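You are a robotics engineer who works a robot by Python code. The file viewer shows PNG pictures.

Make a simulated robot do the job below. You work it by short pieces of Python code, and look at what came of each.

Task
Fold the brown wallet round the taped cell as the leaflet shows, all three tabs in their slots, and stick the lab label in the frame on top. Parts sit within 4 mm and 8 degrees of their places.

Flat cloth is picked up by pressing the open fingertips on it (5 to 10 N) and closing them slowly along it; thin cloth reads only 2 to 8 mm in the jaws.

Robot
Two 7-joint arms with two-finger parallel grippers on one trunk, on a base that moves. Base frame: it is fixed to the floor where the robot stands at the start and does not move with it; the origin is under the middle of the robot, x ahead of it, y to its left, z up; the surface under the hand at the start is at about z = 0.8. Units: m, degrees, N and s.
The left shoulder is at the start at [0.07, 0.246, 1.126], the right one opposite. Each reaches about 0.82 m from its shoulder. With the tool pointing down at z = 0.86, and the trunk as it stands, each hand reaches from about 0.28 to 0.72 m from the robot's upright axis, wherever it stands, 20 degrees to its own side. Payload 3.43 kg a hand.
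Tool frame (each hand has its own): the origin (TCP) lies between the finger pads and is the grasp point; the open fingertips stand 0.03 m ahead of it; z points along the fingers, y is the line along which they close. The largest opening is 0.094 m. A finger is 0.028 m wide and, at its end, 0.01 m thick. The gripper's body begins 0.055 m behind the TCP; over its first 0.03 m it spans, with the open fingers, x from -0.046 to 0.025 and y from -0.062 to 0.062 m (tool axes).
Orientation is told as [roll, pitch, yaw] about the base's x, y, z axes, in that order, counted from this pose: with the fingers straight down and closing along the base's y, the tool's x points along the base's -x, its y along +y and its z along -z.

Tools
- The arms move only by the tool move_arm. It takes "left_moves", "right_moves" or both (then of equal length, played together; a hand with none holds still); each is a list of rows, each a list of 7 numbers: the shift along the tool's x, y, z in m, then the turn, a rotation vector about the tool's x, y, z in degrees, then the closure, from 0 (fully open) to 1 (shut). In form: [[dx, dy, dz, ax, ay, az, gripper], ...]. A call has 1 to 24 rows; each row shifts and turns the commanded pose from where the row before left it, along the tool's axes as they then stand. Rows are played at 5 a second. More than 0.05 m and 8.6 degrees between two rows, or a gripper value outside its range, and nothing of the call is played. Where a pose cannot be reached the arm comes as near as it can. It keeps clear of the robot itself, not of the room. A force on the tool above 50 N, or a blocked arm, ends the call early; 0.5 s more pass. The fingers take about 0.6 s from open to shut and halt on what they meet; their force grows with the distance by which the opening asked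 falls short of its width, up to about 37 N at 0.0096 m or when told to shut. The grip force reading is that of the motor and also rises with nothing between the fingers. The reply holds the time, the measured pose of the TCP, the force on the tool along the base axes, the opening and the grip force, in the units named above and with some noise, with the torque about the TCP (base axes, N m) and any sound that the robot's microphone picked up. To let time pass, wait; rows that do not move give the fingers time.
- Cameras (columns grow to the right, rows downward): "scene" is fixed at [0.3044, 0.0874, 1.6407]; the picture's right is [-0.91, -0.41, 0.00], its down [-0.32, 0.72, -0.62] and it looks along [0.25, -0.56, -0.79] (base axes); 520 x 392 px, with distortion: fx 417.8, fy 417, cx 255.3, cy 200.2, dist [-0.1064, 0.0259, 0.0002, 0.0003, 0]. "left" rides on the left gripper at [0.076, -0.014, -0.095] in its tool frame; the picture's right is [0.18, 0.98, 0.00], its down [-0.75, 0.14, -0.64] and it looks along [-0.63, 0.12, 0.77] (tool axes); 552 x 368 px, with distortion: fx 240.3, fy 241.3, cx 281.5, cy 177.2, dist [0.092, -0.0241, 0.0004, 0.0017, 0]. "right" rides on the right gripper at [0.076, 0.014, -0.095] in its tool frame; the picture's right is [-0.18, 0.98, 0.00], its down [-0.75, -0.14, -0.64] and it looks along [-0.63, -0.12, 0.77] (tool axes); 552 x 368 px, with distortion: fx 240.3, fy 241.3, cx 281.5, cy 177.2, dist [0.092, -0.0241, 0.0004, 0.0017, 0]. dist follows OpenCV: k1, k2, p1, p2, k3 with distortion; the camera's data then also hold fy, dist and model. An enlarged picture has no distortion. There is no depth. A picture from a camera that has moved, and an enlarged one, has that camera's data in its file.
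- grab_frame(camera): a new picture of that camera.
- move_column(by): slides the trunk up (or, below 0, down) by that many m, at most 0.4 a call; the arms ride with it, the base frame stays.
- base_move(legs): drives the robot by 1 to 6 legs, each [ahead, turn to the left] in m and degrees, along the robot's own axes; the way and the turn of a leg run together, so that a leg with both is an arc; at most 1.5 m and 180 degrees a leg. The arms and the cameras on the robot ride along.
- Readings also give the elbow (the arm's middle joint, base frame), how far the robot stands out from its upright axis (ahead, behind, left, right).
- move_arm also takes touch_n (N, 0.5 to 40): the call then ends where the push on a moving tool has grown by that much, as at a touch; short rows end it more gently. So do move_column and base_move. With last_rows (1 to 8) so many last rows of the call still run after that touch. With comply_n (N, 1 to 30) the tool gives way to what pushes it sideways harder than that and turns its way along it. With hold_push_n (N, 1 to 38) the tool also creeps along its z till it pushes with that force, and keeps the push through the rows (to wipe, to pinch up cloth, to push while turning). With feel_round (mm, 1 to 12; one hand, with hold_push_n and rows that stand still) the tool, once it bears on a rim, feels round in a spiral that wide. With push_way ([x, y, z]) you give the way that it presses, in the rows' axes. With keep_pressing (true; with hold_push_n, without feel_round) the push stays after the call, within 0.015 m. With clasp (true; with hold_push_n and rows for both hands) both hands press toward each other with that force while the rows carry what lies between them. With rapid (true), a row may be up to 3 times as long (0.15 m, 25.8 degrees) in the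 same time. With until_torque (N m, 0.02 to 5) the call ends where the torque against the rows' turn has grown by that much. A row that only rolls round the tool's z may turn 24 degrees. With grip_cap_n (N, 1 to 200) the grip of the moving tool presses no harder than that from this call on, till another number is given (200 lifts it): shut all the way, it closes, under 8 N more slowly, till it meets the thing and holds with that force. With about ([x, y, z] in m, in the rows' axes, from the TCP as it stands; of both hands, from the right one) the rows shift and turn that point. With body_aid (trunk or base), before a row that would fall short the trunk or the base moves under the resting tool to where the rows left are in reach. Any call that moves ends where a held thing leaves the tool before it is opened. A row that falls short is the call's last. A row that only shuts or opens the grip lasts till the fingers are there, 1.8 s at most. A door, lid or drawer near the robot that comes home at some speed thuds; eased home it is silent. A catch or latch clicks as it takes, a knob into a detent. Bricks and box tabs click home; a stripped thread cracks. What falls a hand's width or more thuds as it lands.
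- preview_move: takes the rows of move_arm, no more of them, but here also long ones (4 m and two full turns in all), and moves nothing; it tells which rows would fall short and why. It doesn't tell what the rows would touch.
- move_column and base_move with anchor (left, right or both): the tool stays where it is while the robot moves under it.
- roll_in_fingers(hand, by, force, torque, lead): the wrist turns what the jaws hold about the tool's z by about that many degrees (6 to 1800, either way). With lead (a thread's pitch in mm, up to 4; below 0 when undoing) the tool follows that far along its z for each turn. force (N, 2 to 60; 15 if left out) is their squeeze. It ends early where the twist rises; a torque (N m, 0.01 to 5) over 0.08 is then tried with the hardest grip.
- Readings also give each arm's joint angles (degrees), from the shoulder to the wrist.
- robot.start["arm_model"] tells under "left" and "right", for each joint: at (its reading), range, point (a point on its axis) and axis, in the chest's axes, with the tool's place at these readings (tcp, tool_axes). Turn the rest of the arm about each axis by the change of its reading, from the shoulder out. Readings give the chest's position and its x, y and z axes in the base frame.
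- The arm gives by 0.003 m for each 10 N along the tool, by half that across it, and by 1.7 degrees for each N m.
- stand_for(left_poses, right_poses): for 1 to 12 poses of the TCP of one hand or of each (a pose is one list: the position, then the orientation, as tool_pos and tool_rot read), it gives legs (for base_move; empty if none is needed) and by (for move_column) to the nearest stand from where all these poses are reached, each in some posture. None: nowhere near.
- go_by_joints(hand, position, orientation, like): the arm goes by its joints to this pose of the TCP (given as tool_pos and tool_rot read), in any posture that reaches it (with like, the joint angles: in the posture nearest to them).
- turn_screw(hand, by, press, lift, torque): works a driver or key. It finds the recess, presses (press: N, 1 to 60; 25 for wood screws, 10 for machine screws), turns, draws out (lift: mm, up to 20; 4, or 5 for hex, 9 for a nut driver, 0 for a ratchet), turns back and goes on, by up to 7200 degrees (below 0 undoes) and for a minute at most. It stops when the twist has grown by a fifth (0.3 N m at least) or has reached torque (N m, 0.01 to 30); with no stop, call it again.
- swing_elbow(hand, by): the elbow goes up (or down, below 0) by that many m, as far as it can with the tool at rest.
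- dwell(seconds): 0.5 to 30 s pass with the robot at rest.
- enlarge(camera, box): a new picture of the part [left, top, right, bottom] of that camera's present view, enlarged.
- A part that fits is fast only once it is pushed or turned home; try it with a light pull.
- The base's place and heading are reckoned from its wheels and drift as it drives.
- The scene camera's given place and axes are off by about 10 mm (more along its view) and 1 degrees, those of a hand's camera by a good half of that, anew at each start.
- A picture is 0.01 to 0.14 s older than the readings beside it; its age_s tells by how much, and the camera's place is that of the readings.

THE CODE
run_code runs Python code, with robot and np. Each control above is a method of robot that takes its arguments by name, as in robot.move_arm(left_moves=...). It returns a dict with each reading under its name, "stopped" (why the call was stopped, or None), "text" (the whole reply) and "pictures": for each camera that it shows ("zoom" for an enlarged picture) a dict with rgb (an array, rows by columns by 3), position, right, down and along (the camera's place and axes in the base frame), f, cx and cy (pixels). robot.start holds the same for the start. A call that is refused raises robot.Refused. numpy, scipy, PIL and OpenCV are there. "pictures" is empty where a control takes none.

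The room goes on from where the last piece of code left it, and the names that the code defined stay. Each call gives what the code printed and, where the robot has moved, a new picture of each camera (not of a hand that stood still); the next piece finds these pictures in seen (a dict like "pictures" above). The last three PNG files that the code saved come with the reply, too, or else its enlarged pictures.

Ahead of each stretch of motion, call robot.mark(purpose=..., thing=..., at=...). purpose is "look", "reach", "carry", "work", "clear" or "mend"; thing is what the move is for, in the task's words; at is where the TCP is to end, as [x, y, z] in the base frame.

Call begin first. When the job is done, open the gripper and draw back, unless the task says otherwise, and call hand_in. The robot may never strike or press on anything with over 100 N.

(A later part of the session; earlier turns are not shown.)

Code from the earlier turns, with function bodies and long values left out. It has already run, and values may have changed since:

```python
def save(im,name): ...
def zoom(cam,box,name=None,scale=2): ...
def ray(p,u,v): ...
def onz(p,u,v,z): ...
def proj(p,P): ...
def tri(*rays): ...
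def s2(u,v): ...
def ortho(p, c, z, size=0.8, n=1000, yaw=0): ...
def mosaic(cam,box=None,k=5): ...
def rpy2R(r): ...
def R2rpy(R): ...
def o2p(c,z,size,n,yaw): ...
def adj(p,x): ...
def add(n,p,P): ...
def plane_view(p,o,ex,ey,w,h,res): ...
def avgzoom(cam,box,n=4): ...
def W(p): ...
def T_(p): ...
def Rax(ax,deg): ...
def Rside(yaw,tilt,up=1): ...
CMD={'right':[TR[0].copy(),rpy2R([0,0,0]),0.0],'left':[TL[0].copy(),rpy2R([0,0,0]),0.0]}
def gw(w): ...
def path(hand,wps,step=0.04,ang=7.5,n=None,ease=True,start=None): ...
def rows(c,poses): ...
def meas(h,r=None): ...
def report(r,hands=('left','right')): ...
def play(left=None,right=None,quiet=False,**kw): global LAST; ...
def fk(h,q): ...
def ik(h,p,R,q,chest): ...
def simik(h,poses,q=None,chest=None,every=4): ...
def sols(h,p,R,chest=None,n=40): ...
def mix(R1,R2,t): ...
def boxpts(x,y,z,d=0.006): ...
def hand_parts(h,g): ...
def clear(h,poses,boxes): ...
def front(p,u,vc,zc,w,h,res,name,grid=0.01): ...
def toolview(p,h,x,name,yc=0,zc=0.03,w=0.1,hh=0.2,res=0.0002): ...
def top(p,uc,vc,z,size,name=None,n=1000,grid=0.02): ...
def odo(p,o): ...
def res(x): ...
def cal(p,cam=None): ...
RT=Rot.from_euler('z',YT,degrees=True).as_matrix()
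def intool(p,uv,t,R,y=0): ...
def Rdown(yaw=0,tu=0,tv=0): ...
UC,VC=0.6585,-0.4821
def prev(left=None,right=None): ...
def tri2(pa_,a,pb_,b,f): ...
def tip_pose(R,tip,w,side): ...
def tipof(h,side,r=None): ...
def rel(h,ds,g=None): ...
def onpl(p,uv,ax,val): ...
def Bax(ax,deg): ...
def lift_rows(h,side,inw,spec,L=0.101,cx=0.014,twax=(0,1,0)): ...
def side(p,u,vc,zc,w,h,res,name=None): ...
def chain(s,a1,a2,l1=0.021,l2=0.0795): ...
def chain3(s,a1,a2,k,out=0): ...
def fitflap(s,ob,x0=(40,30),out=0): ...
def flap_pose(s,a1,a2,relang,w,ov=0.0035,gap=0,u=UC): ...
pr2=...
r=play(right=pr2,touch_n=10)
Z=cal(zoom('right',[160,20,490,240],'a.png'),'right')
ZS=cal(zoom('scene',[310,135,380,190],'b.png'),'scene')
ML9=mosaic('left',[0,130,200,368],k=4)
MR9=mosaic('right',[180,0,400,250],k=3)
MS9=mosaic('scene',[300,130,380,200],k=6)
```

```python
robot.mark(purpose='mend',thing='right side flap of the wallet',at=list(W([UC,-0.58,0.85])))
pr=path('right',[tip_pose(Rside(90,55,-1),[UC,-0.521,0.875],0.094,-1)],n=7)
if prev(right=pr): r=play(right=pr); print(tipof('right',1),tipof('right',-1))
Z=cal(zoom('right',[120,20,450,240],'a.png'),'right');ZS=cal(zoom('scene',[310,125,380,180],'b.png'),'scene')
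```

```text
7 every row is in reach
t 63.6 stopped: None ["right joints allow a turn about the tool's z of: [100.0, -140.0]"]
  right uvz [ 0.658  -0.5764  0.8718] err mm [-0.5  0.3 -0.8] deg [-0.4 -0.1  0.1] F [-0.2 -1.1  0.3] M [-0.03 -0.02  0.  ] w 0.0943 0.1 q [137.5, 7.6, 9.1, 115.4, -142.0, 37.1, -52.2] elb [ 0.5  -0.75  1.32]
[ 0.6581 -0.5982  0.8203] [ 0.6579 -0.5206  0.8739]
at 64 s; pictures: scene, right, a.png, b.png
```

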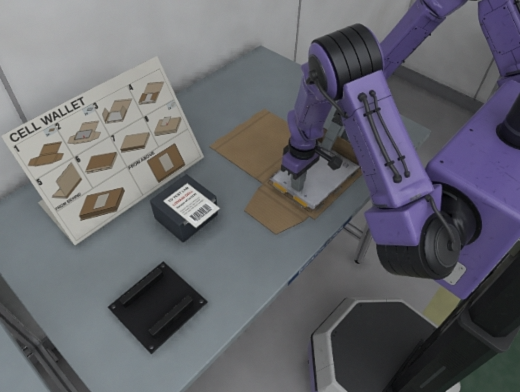

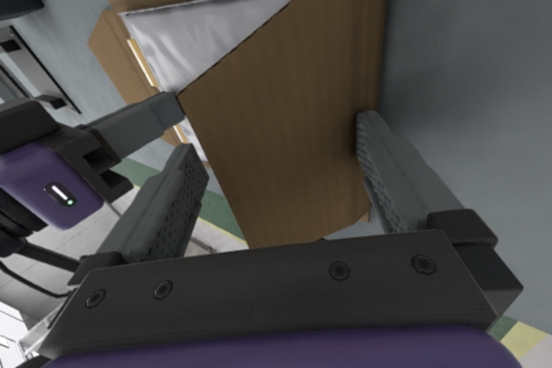

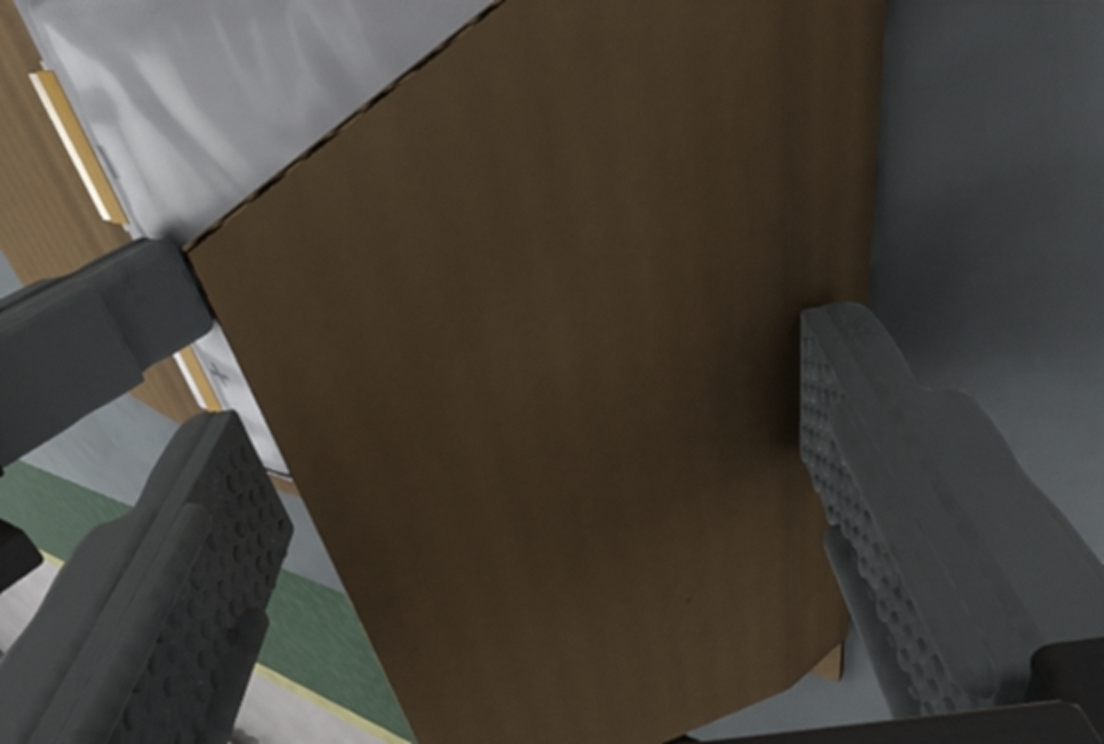

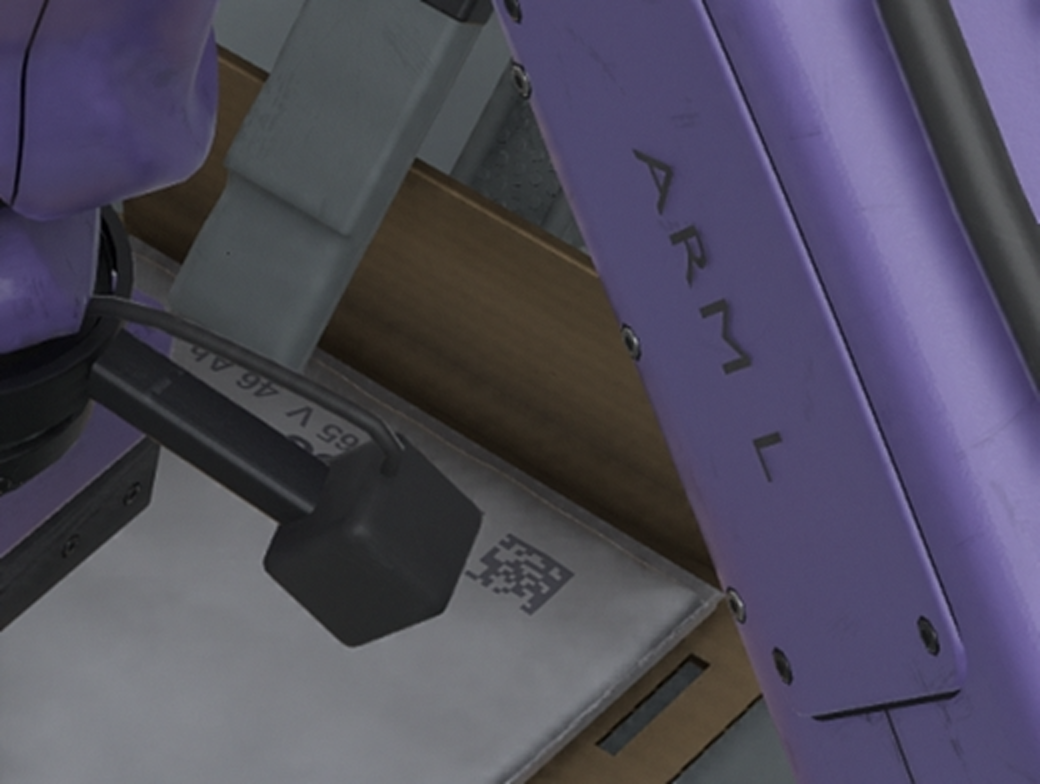

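```python
def tri_line(ax,*obs_):
    "position of a line that runs along bench axis ax, from any of its pixels in several views"
    k=[i for i in range(3) if i!=ax]; A=[];b=[]
    for p,uv in obs_:
        o,d=ray(p,*uv); o,d=T_(o)[k],T_(d)[k]; n=np.array([-d[1],d[0]])/np.linalg.norm(d); A.append(n); b.append(n@o)
    return np.linalg.lstsq(np.array(A),np.array(b),rcond=None)[0]
e=tri_line(0,(Z,s2(300,495)),(ZS,s2(500,210))); print(e,onpl(Z,s2(186,251),0,.7127)); d=e-[-0.6024,0.8015]; print(np.linalg.norm(d),np.degrees(np.arctan2(d[1],d[0])))
print(onpl(Z,s2(790,688),0,.579),onpl(Z,s2(839,643),0,.579))
```

```text
[-0.5639  0.8953] [ 0.7127 -0.5632  0.8949]
0.10143711834279248 67.69582465103785
[ 0.579  -0.5965  0.8215] [ 0.579  -0.6015  0.804 ]
at 64 s; pictures: none, as the robot has not moved
```

```python
def edge_pose(s,pol,rad,th,w=0.094,ov=0.008,u=UC,up=-1):
    R=Rside(90 if s<0 else -90,th,up); a=np.radians(pol)
    e=np.array([u,VC+s*0.1203-s*rad*np.cos(a),0.803+rad*np.sin(a)])
    return tip_pose(R,e+RT.T@R@[0,0,ov],w,up)
pa=path('right',[edge_pose(-1,65.5,0.104,45)],n=5)
pb=[edge_pose(-1,*x) for x in [(65.5,.1015,45),(65.3,.0995,45),(64,.098,46),(62,.0965,47),(59.5,.095,48.5),(57,.0935,50),(54,.092,52)]]
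clear('right',pa+pb,{'table':([0.5,-0.87,0.76],[1.15,0.23,0.8])})
for p in pa+pb: print(T_(p[0]+p[1]@[0,0.047,0.03]),T_(p[0]+p[1]@[0,-0.047,0.03]))
if prev(right=pa+pb): r=play(right=pa); r=play(right=pb,touch_n=14); print(tipof('right',1),tipof('right',-1))
Z=cal(zoom('right',[120,20,450,240],'a.png'),'right');ZS=cal(zoom('scene',[310,125,380,180],'b.png'),'scene')
```

```text
{'table': (0.0071, 'f+', 11)}
[ 0.6585 -0.6006  0.8215] [ 0.6585 -0.5246  0.8769]
[ 0.6585 -0.6059  0.8225] [ 0.6585 -0.5325  0.8811]
[ 0.6585 -0.6123  0.8237] [ 0.6585 -0.5418  0.8859]
[ 0.6585 -0.6176  0.8249] [ 0.6585 -0.5498  0.8901]
[ 0.6585 -0.6201  0.8255] [ 0.6585 -0.5536  0.892 ]
[ 0.6585 -0.6211  0.8232] [ 0.6585 -0.5547  0.8897]
[ 0.6585 -0.6216  0.8213] [ 0.6585 -0.5552  0.8877]
[ 0.6585 -0.6215  0.82  ] [ 0.6585 -0.5539  0.8853]
[ 0.6585 -0.6204  0.8182] [ 0.6585 -0.5516  0.8824]
[ 0.6585 -0.6193  0.8166] [ 0.6585 -0.5489  0.8789]
[ 0.6585 -0.6183  0.8149] [ 0.6585 -0.5463  0.8753]
[ 0.6585 -0.6175  0.8133] [ 0.6585 -0.5434  0.8711]
12 every row is in reach
t 65.0 stopped: None ["right joints allow a turn about the tool's z of: [160.0, -120.0]"]
  right uvz [ 0.6577 -0.6078  0.88  ] err mm [-0.8  0.3  0. ] deg [-0.3  0.2 -0. ] F [-0.8 -0.3 -0.3] M [0.03 0.01 0.  ] w 0.0943 0.1 q [136.0, 16.6, 4.6, 114.2, -143.9, 46.9, -63.7] elb [ 0.5  -0.79  1.31]
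t 66.9 stopped: None ["right joints allow a turn about the tool's z of: [120.0, -130.0]"]
  right uvz [ 0.6586 -0.5985  0.865 ] err mm [ 0.1  0.4 -0.8] deg [-0.3  0.1 -0. ] F [0.2 0.4 0. ] M [0.02 0.03 0.01] w 0.0943 0.2 q [135.9, 10.2, 5.4, 114.6, -140.9, 41.5, -59.8] elb [ 0.51 -0.76  1.31]
[ 0.6585 -0.6174  0.8124] [ 0.6586 -0.5428  0.8701]
at 67 s; pictures: scene, right, a.png, b.png
```

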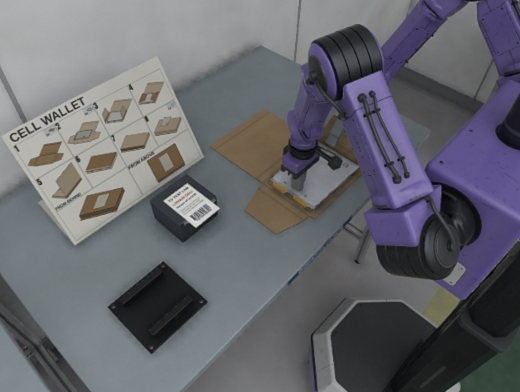

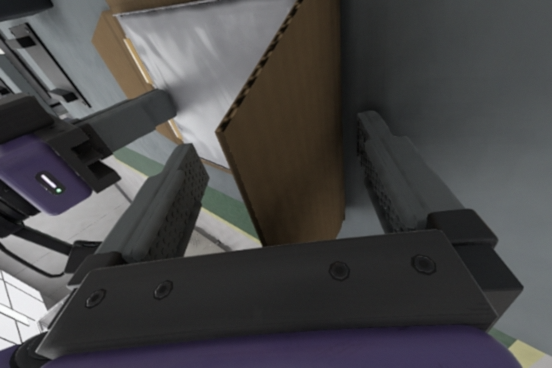

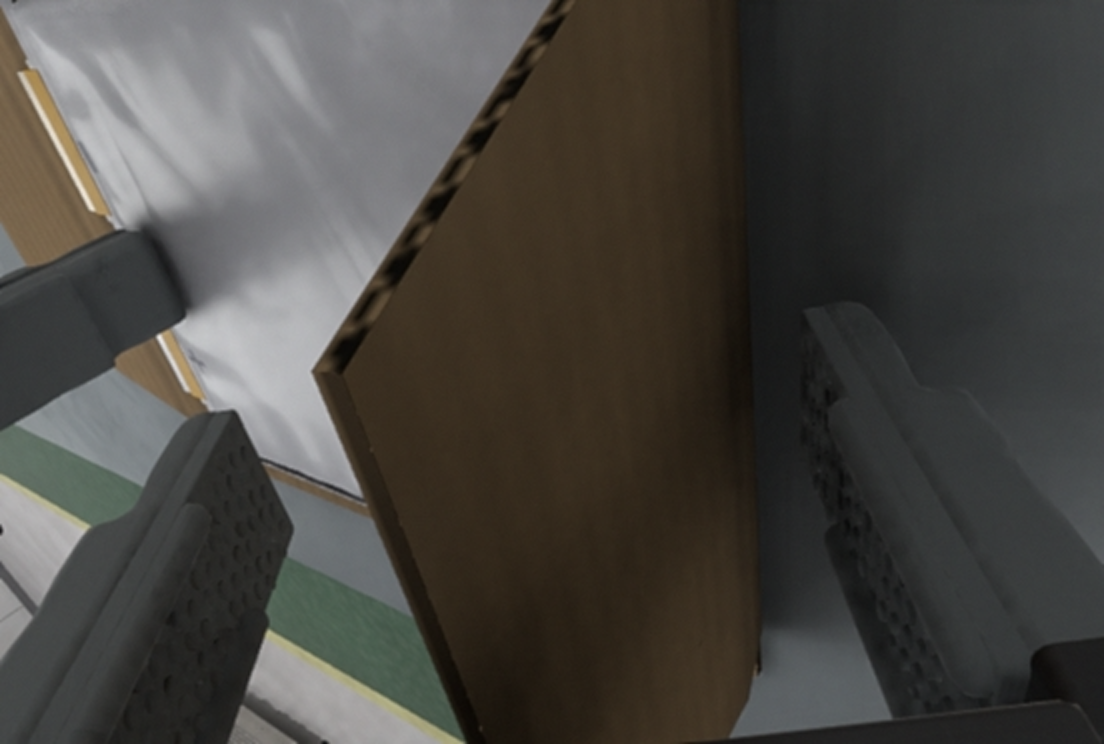

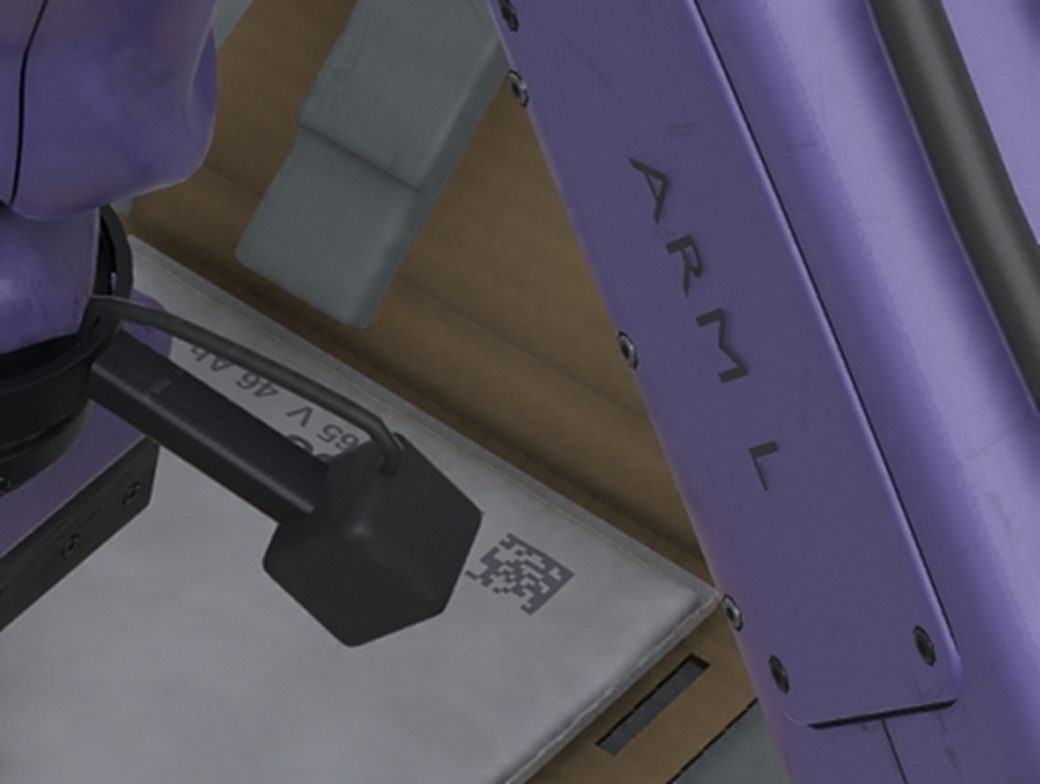

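```python
print(onpl(Z,s2(313,372),0,.7127),onpl(Z,s2(343,375),0,.7127))
ZS=cal(zoom('scene',[305,105,375,160],'b.png'),'scene')
for v in (0,): 
    o,d=ray(Z,*s2(750,400)); o,d=T_(o),T_(d); print([ (o+d*(z-o[2])/d[2])[1:] for z in (0.80,0.812,0.824)])
```

```text
[ 0.7127 -0.6203  0.8991] [ 0.7127 -0.6231  0.8986]
[array([-0.6014,  0.8   ]), array([-0.6078,  0.812 ]), array([-0.6143,  0.824 ])]
at 67 s; pictures: b.png
```

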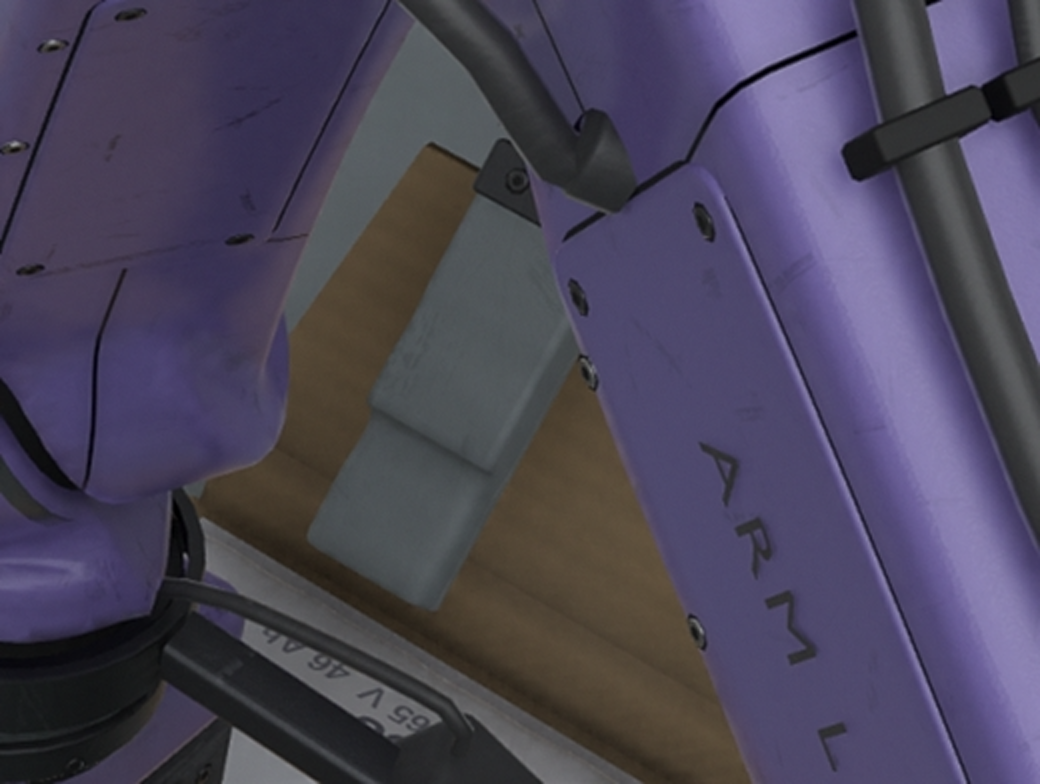

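```python
CMD['left'][0],CMD['left'][1]=meas('left')
Rfl=Rside(-91,87,-1)
pl=path('left',[(W([UC,-0.395,0.862]),Rdown(),0.85),tip_pose(Rfl,[UC,-0.262,0.822],0.085,1),tip_pose(Rfl,[UC,-0.2555,0.806],0.09,1)],step=0.025)
pr=path('right',[tip_pose(Rside(90,49,-1),[UC,-0.608,0.8095],0.094,1)],n=5)
OB={'table':([0.505,-0.87,0.76],[1.15,0.25,0.80]),'cell':([0.582,-0.592,0.803],[0.734,-0.368,0.8145]),'disp':([0.735,-0.21,0.8],[0.86,-0.085,0.877]),'label':([0.717,-0.187,0.874],[0.833,-0.109,0.877])}
clear('left',pl,OB)
robot.mark(purpose='reach',thing='left side flap of the wallet',at=list(pl[-1][0]))
if prev(pl,pr): r=play(pl,pr); print(tipof('left',1),tipof('right',1))
Z=cal(zoom('left',[310,70,430,150],'a.png'),'left')
```

```text
{'table': (0.0055, 'f+', 6), 'cell': (0.01, 'f+', 0), 'disp': (0.0597, 'body', 6), 'label': (0.0667, 'f+', 6)}
7 every row is in reach
t 67.7 stopped: stopped in row 2 (left hand): the force on the tool passed its limit at 69 N (the readings are from after the stop); the commanded pose is now the measured one ["left joints allow a turn about the tool's z of: [280.0, -40.0]", "right joints allow a turn about the tool's z of: [120.0, -130.0]", 'stops so far: 1, the hardest at 69 N', 'stopped in row 2 (left hand): the force on the tool passed its limit at 69 N (the readings are from after the stop); the commanded pose is now the measured one']
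  left uvz [ 0.6555 -0.4058  0.844 ] err mm [0. 0. 0.] deg [0. 0. 0.] F [ 0.6 -0.8  0.9] M [-0.01 -0.    0.04] w 0.0063 0.3 q [135.8, -8.5, 25.3, 108.6, -15.0, -34.8, 55.6] elb [ 0.51 -0.28  1.31]
  right uvz [ 0.6587 -0.5987  0.8648] err mm [0. 0. 0.] deg [0. 0. 0.] F [-0.7 -0.8 -0.4] M [ 0.03  0.02 -0.02] w 0.0943 0.1 q [136.1, 10.2, 5.4, 114.7, -140.8, 41.4, -59.9] elb [ 0.51 -0.76  1.31]
[ 0.6555 -0.4026  0.814 ] [ 0.6586 -0.6177  0.8122]
at 68 s; hardest force stop 69 N; pictures: scene, left, a.png
```

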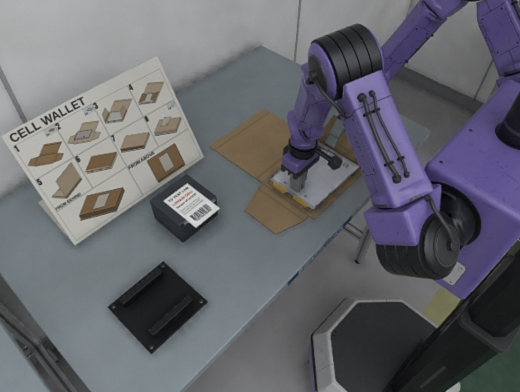

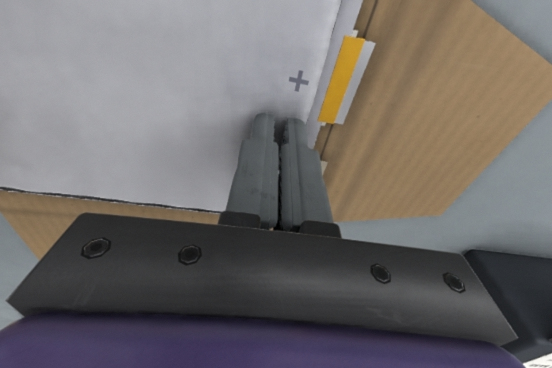

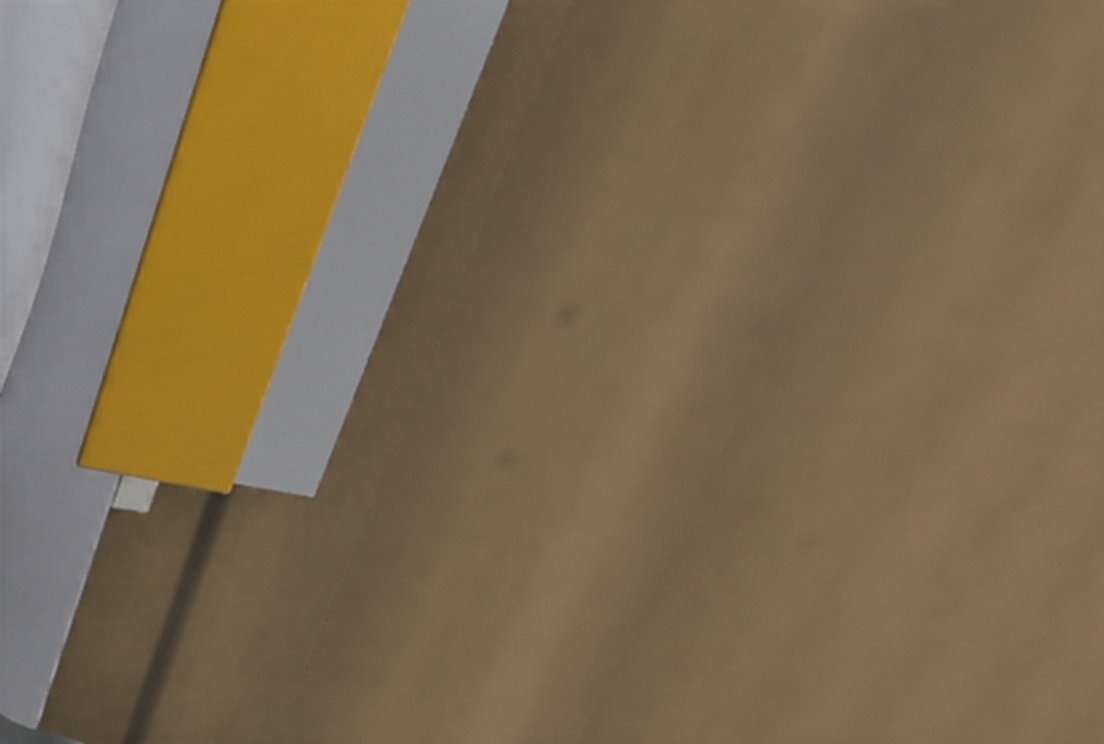

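```python
CMD['left'][2]=gw(0.0065)
pl=rel('left',[[0,0,0.008],[0,0.003,0.018]])
pl+=path('left',[(W([UC,-0.385,0.866]),Rdown(),gw(0.0065)),tip_pose(Rfl,[UC,-0.262,0.822],0.085,1),tip_pose(Rfl,[UC,-0.2555,0.806],0.09,1)],step=0.025,start=pl[-1])
pr=path('right',[tip_pose(Rside(90,49,-1),[UC,-0.608,0.8095],0.094,1)],n=5)
if prev(pl,pr): r=play(pl,pr); print(tipof('left',1),tipof('right',1))
Z=cal(zoom('left',[310,70,430,150],'a.png'),'left')
```

```text
9 every row is in reach
t 70.6 stopped: None ["left joints allow a turn about the tool's z of: [260.0, -140.0]", "right joints allow a turn about the tool's z of: [140.0, -130.0]", 'stops so far: 1, the hardest at 69 N']
  left uvz [ 0.6593 -0.2974  0.8387] err mm [1.6 1.4 0.4] deg [-0.1  0.2  0.1] F [ 0.4  0.6 -0.5] M [0.04 0.   0.01] w 0.0907 0.1 q [137.4, 7.2, 14.4, 117.1, -22.4, -28.5, 41.0] elb [ 0.52 -0.19  1.32]
  right uvz [ 0.6584 -0.5933  0.8632] err mm [-0.1 -1.1  0.2] deg [-0.1  0.  -0.1] F [-0.2 -0.2 -0.9] M [ 0.01 -0.03  0.02] w 0.0943 0.0 q [134.3, 12.6, 6.6, 114.2, -140.1, 41.8, -62.0] elb [ 0.51 -0.77  1.3 ]
[ 0.6599 -0.2538  0.8063] [ 0.6583 -0.6093  0.8097]
at 71 s; pictures: scene, right, left, a.png
```

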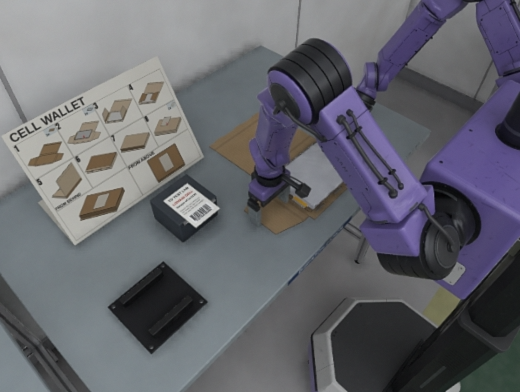

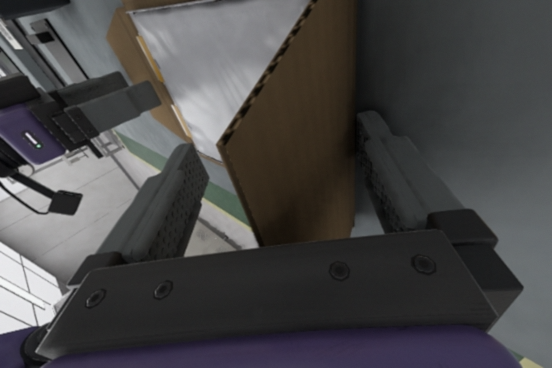

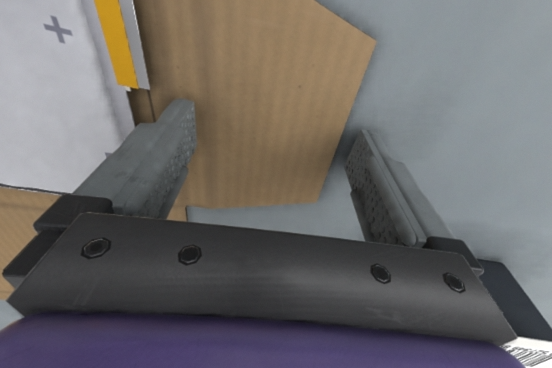

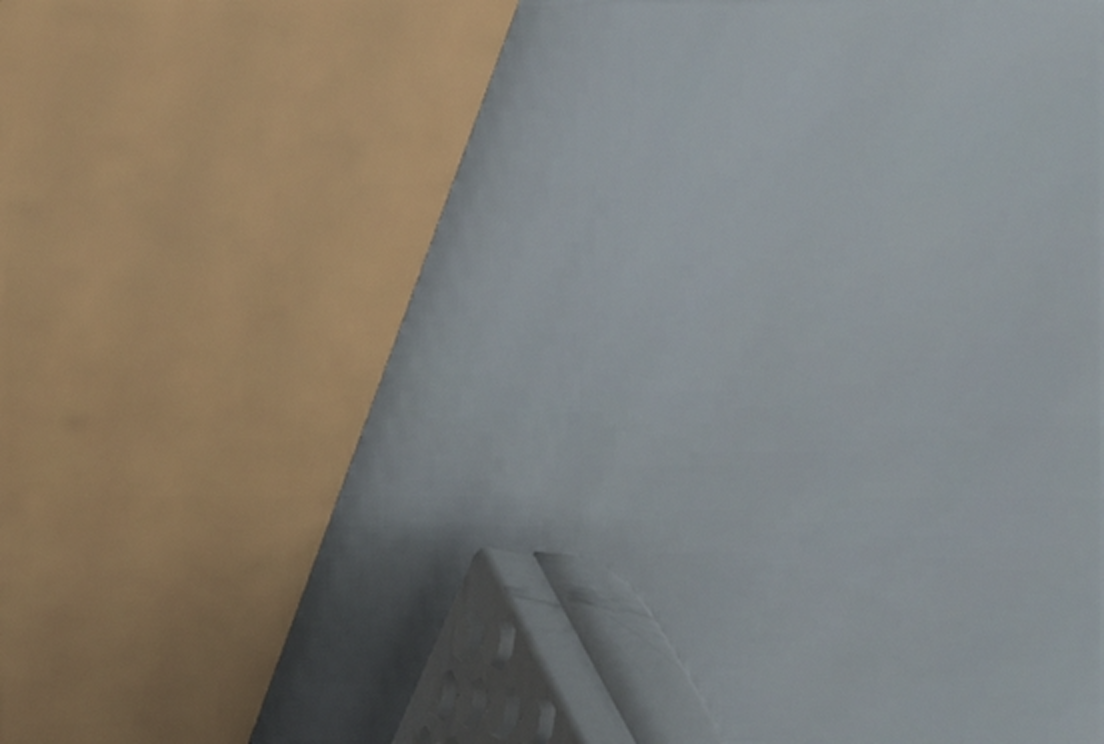

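```python
print(onpl(Z,s2(400,325),2,0.803))
robot.mark(purpose='work',thing='left side flap of the wallet',at=list(W([UC,-0.37,0.91])))
pl=[tip_pose(Rfl,[UC,v,z],0.09,1) for v,z in [(-.2565,.803),(-.2575,.801),(-.2585,.8001),(-.2605,.7999),(-.2622,.7999),(-.2632,.7999),(-.2632,.7999),(-.2632,.7999)]]
r=play(pl); print(tipof('left',1))
Z=cal(zoom('left',[310,100,430,180],'a.png'),'left')
```

```text
[ 0.636  -0.2597  0.803 ]
t 72.3 stopped: None ["left joints allow a turn about the tool's z of: [260.0, -140.0]", 'stops so far: 1, the hardest at 69 N']
  left uvz [ 0.6587 -0.3032  0.8318] err mm [ 0.9  3.4 -0.4] deg [ 0.5 -0.   0.2] F [-0.7  2.1  3.9] M [ 0.25 -0.03  0.07] w 0.0912 1.5 q [136.1, 5.2, 14.8, 116.1, -22.0, -27.8, 41.9] elb [ 0.52 -0.2   1.31]
[ 0.6593 -0.2589  0.7998]
at 72 s; pictures: scene, left, a.png
```

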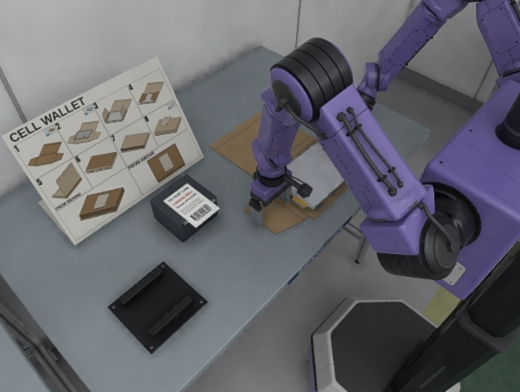

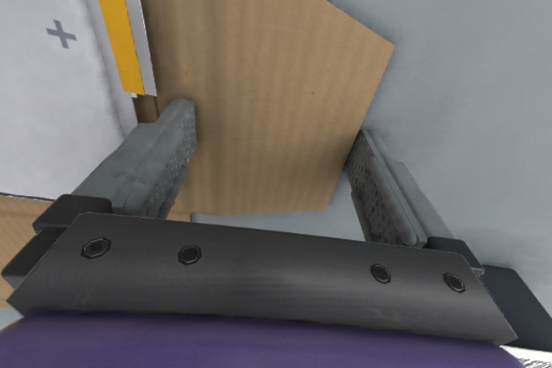

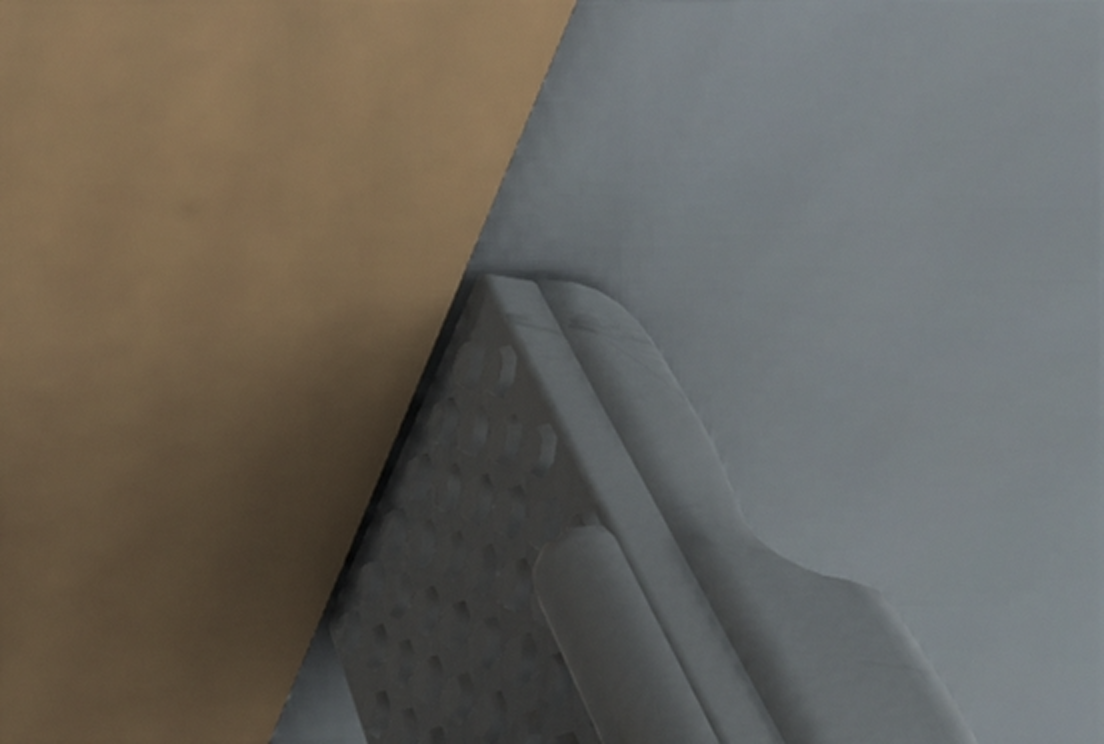

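```python
r=play(rel('left',[[0,-0.0015,0.0005],[0,-0.0025,0.0005],[0,-0.0025,0.0005],[0,-0.0025,0.0005]])); print(tipof('left',1)); report(r,['right'])
Z=cal(zoom('left',[310,100,430,180],'a.png'),'left')
```

```text
t 73.2 stopped: None ["left joints allow a turn about the tool's z of: [260.0, -140.0]", 'stops so far: 1, the hardest at 69 N']
  left uvz [ 0.6596 -0.3058  0.8332] err mm [1.9 3.3 0.5] deg [ 0.3 -0.1  0.2] F [0.2 3.9 0.7] M [0.14 0.01 0.08] w 0.0914 2.4 q [136.1, 5.1, 15.1, 116.0, -21.9, -27.8, 42.1] elb [ 0.52 -0.2   1.31]
[ 0.6603 -0.2616  0.8011]
t 73.2 stopped: None ["left joints allow a turn about the tool's z of: [260.0, -140.0]", 'stops so far: 1, the hardest at 69 N']
  right uvz [ 0.6583 -0.5927  0.8629] err mm [-0.2 -0.5 -0.1] deg [-0.1  0.  -0.1] F [0.1 0.1 0.8] M [-0.01 -0.   -0.01] w 0.0943 0.1 q [134.4, 12.7, 6.6, 114.4, -140.1, 41.7, -62.1] elb [ 0.51 -0.77  1.3 ]
at 73 s; pictures: scene, a.png
```

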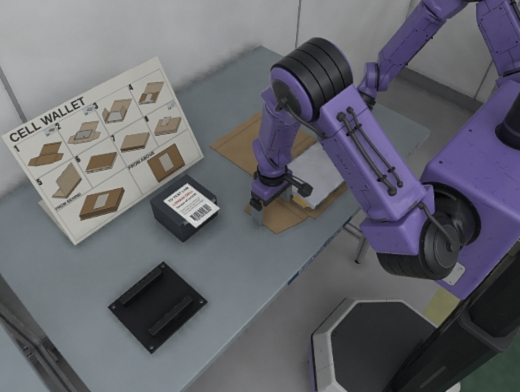

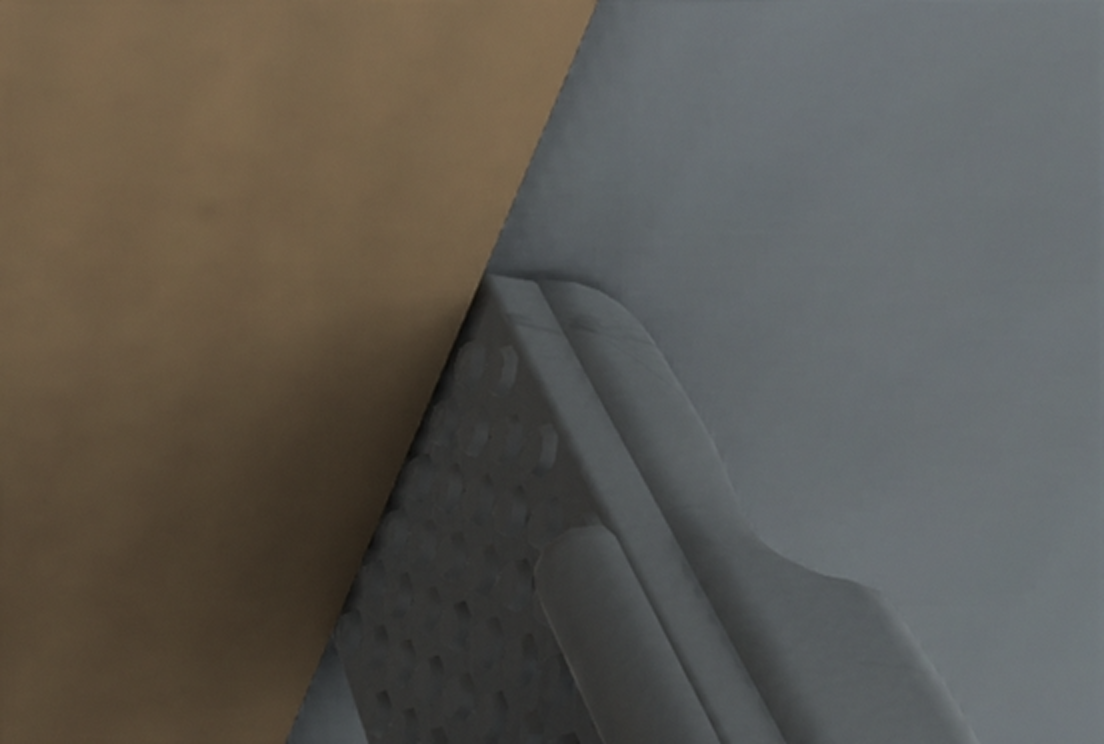

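```python
pl=lift_rows('left',1,[0,-1,0],[(-0.6,0,0,0),(0.3,0,0,0),(1.5,-3,0,0),(3,-8,0,0),(5,-14,0,0),(7.5,-19,0,0),(11,-20,2,0),(15,-20,3,0),(19,-20,4,0),(23,-20,4,0),(25,-20,4,0)],cx=-0.014)
for i,d in zip(range(6,11),(0.0003,0.0007,0.001,0.001,0.001)): pl[i][0]=pl[i][0]+W([0,d,0])
way=CMD['left'][1].T@W([0,-1,-0.1]); way/=np.linalg.norm(way)
if prev(pl):
    r=play(pl,hold_push_n=3.5,push_way=[float(x) for x in way],keep_pressing=True); print(tipof('left',1),T_(CMD['left'][0]-pl[-1][0])); report(r,['right'])
    Z=cal(zoom('left',[150,10,480,230],'a.png'),'left'); ZS=cal(zoom('scene',[230,170,320,238],'b.png'),'scene')
```

```text
11 every row is in reach
t 76.0 stopped: None ["left joints allow a turn about the tool's z of: [50.0, -350.0]", 'stops so far: 1, the hardest at 69 N']
  left uvz [ 0.6519 -0.3167  0.8676] err mm [0. 0. 0.] deg [0. 0. 0.] F [0.3 0.4 0.8] M [ 0.03  0.02 -0.02] w 0.0908 0.8 q [151.5, -15.2, 13.2, 131.6, -16.8, 2.7, 39.4] elb [ 0.46 -0.3   1.35]
[ 0.6607 -0.2721  0.8377] [ 0.0012  0.0016 -0.0008]
t 76.0 stopped: None ["left joints allow a turn about the tool's z of: [50.0, -350.0]", 'stops so far: 1, the hardest at 69 N']
  right uvz [ 0.6584 -0.5932  0.8628] err mm [-0.1 -1.  -0.2] deg [-0.1  0.  -0.1] F [-0.2 -1.  -0.2] M [-0.05 -0.02  0.  ] w 0.0943 0.0 q [134.3, 12.7, 6.6, 114.3, -140.1, 41.7, -62.1] elb [ 0.51 -0.77  1.3 ]
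at 76 s; pictures: scene, left, a.png, b.png
```

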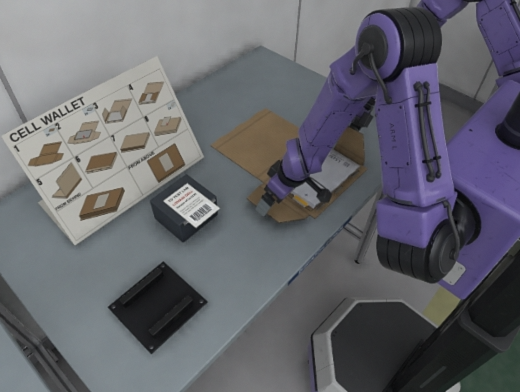

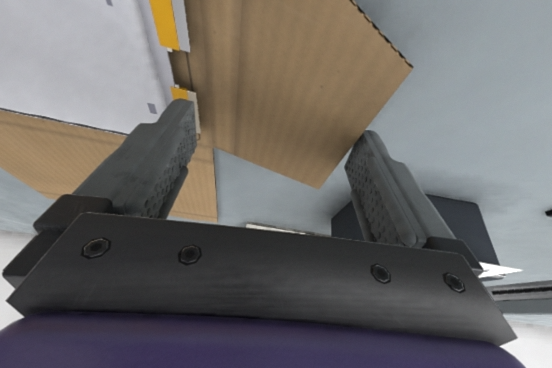

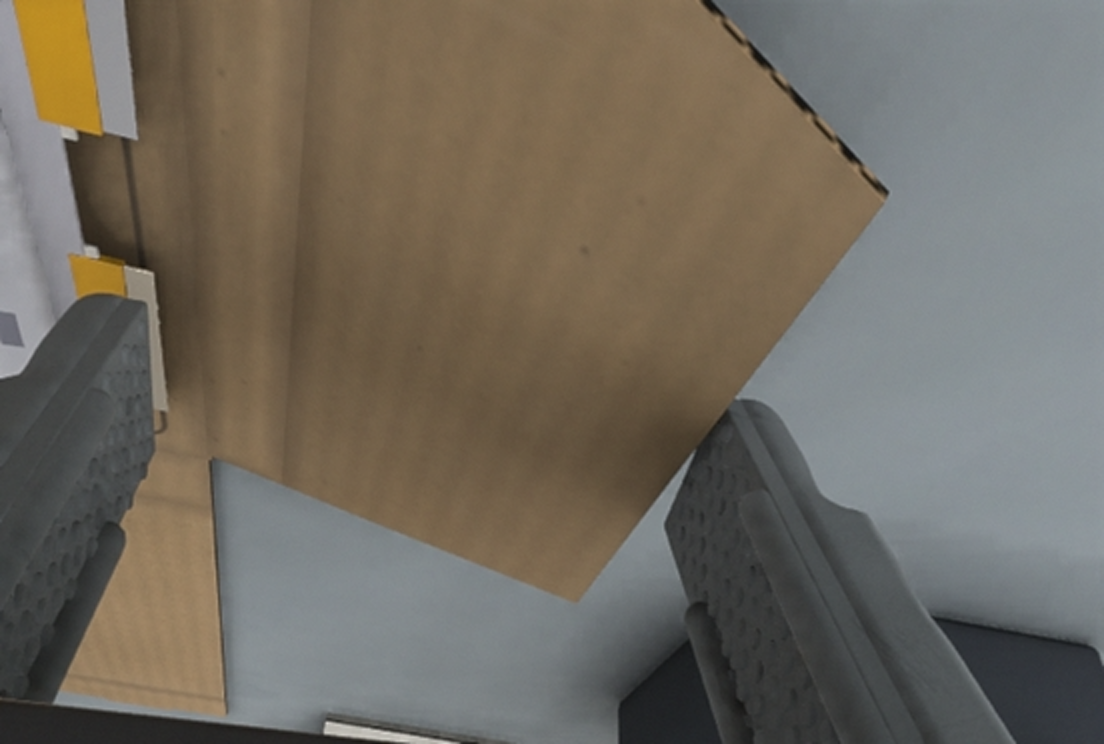

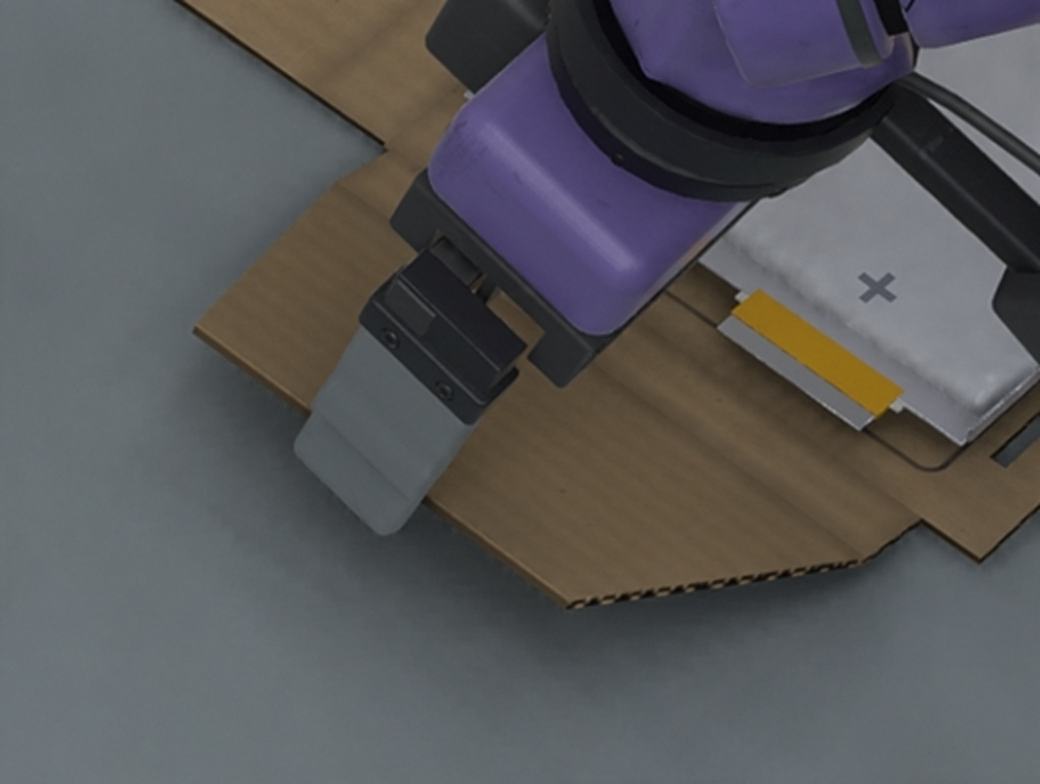

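```python
print(T_(tri(ray(Z,*s2(886,198)),ray(ZS,*s2(570,602)))[0]),onpl(ZS,s2(981,555),2,0.803),onpl(ZS,s2(385,147),2,0.803))
c=CMD['left']; q=np.array([0.014,0.045,0.027]); P=T_(c[0]+c[1]@q); H1=np.array([P[0],-0.3635,0.8035]); rad=np.linalg.norm(P-H1); a0=np.degrees(np.arctan2(P[2]-H1[2],P[1]-H1[1])); print(P,rad,a0)
pl=[]
for a,ln,dr in [(a0+1.5,0,0),(24,2,0),(28,6,0),(32,10,.0003),(36,14,.0006),(40,18,.001),(44,22,.002),(48,25,.004),(52,26,.007)]:
    R=Bax([1,0,0],-ln)@c[1]; A=np.radians(a); pl.append([W(H1+(rad-dr)*np.array([0,np.cos(A),np.sin(A)]))-R@q,R,c[2]])
way=c[1].T@W([0,-1,-0.35]); way/=np.linalg.norm(way)
if prev(pl):
    r=play(pl,hold_push_n=3,push_way=[float(x) for x in way]); print(tipof('left',1),T_(CMD['left'][0]-pl[-1][0])); report(r,['right'])
    Z=cal(zoom('left',[150,10,480,230],'a.png'),'left'); ZS=cal(zoom('scene',[240,160,330,228],'b.png'),'scene')
```

```text
[ 0.6055 -0.272   0.8411] [ 0.5643 -0.3659  0.803 ] [ 0.74   -0.3645  0.803 ]
[ 0.6465 -0.273   0.8358] 0.09608378353061002 19.620244890157803
9 every row is in reach
t 78.4 stopped: None ["left joints allow a turn about the tool's z of: [260.0, -280.0]", 'stops so far: 1, the hardest at 69 N']
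  left uvz [ 0.6525 -0.3365  0.9222] err mm [0. 0. 0.] deg [0. 0. 0.] F [0.3 0.3 0.2] M [-0.02  0.03 -0.01] w 0.0908 0.3 q [153.2, 22.8, 12.8, 135.8, -26.2, 1.5, 30.8] elb [ 0.45 -0.11  1.35]
[ 0.6614 -0.3095  0.8758] [ 0.0007 -0.0025  0.0007]
t 78.4 stopped: None ["left joints allow a turn about the tool's z of: [260.0, -280.0]", 'stops so far: 1, the hardest at 69 N']
  right uvz [ 0.6598 -0.5934  0.8624] err mm [ 1.3 -1.2 -0.6] deg [-0.1  0.  -0.1] F [-0.1 -0.8 -0.3] M [-0.06 -0.01  0.04] w 0.0943 0.0 q [134.3, 12.7, 6.6, 114.4, -140.1, 41.7, -62.1] elb [ 0.51 -0.77  1.3 ]
at 78 s; pictures: scene, left, a.png, b.png
```

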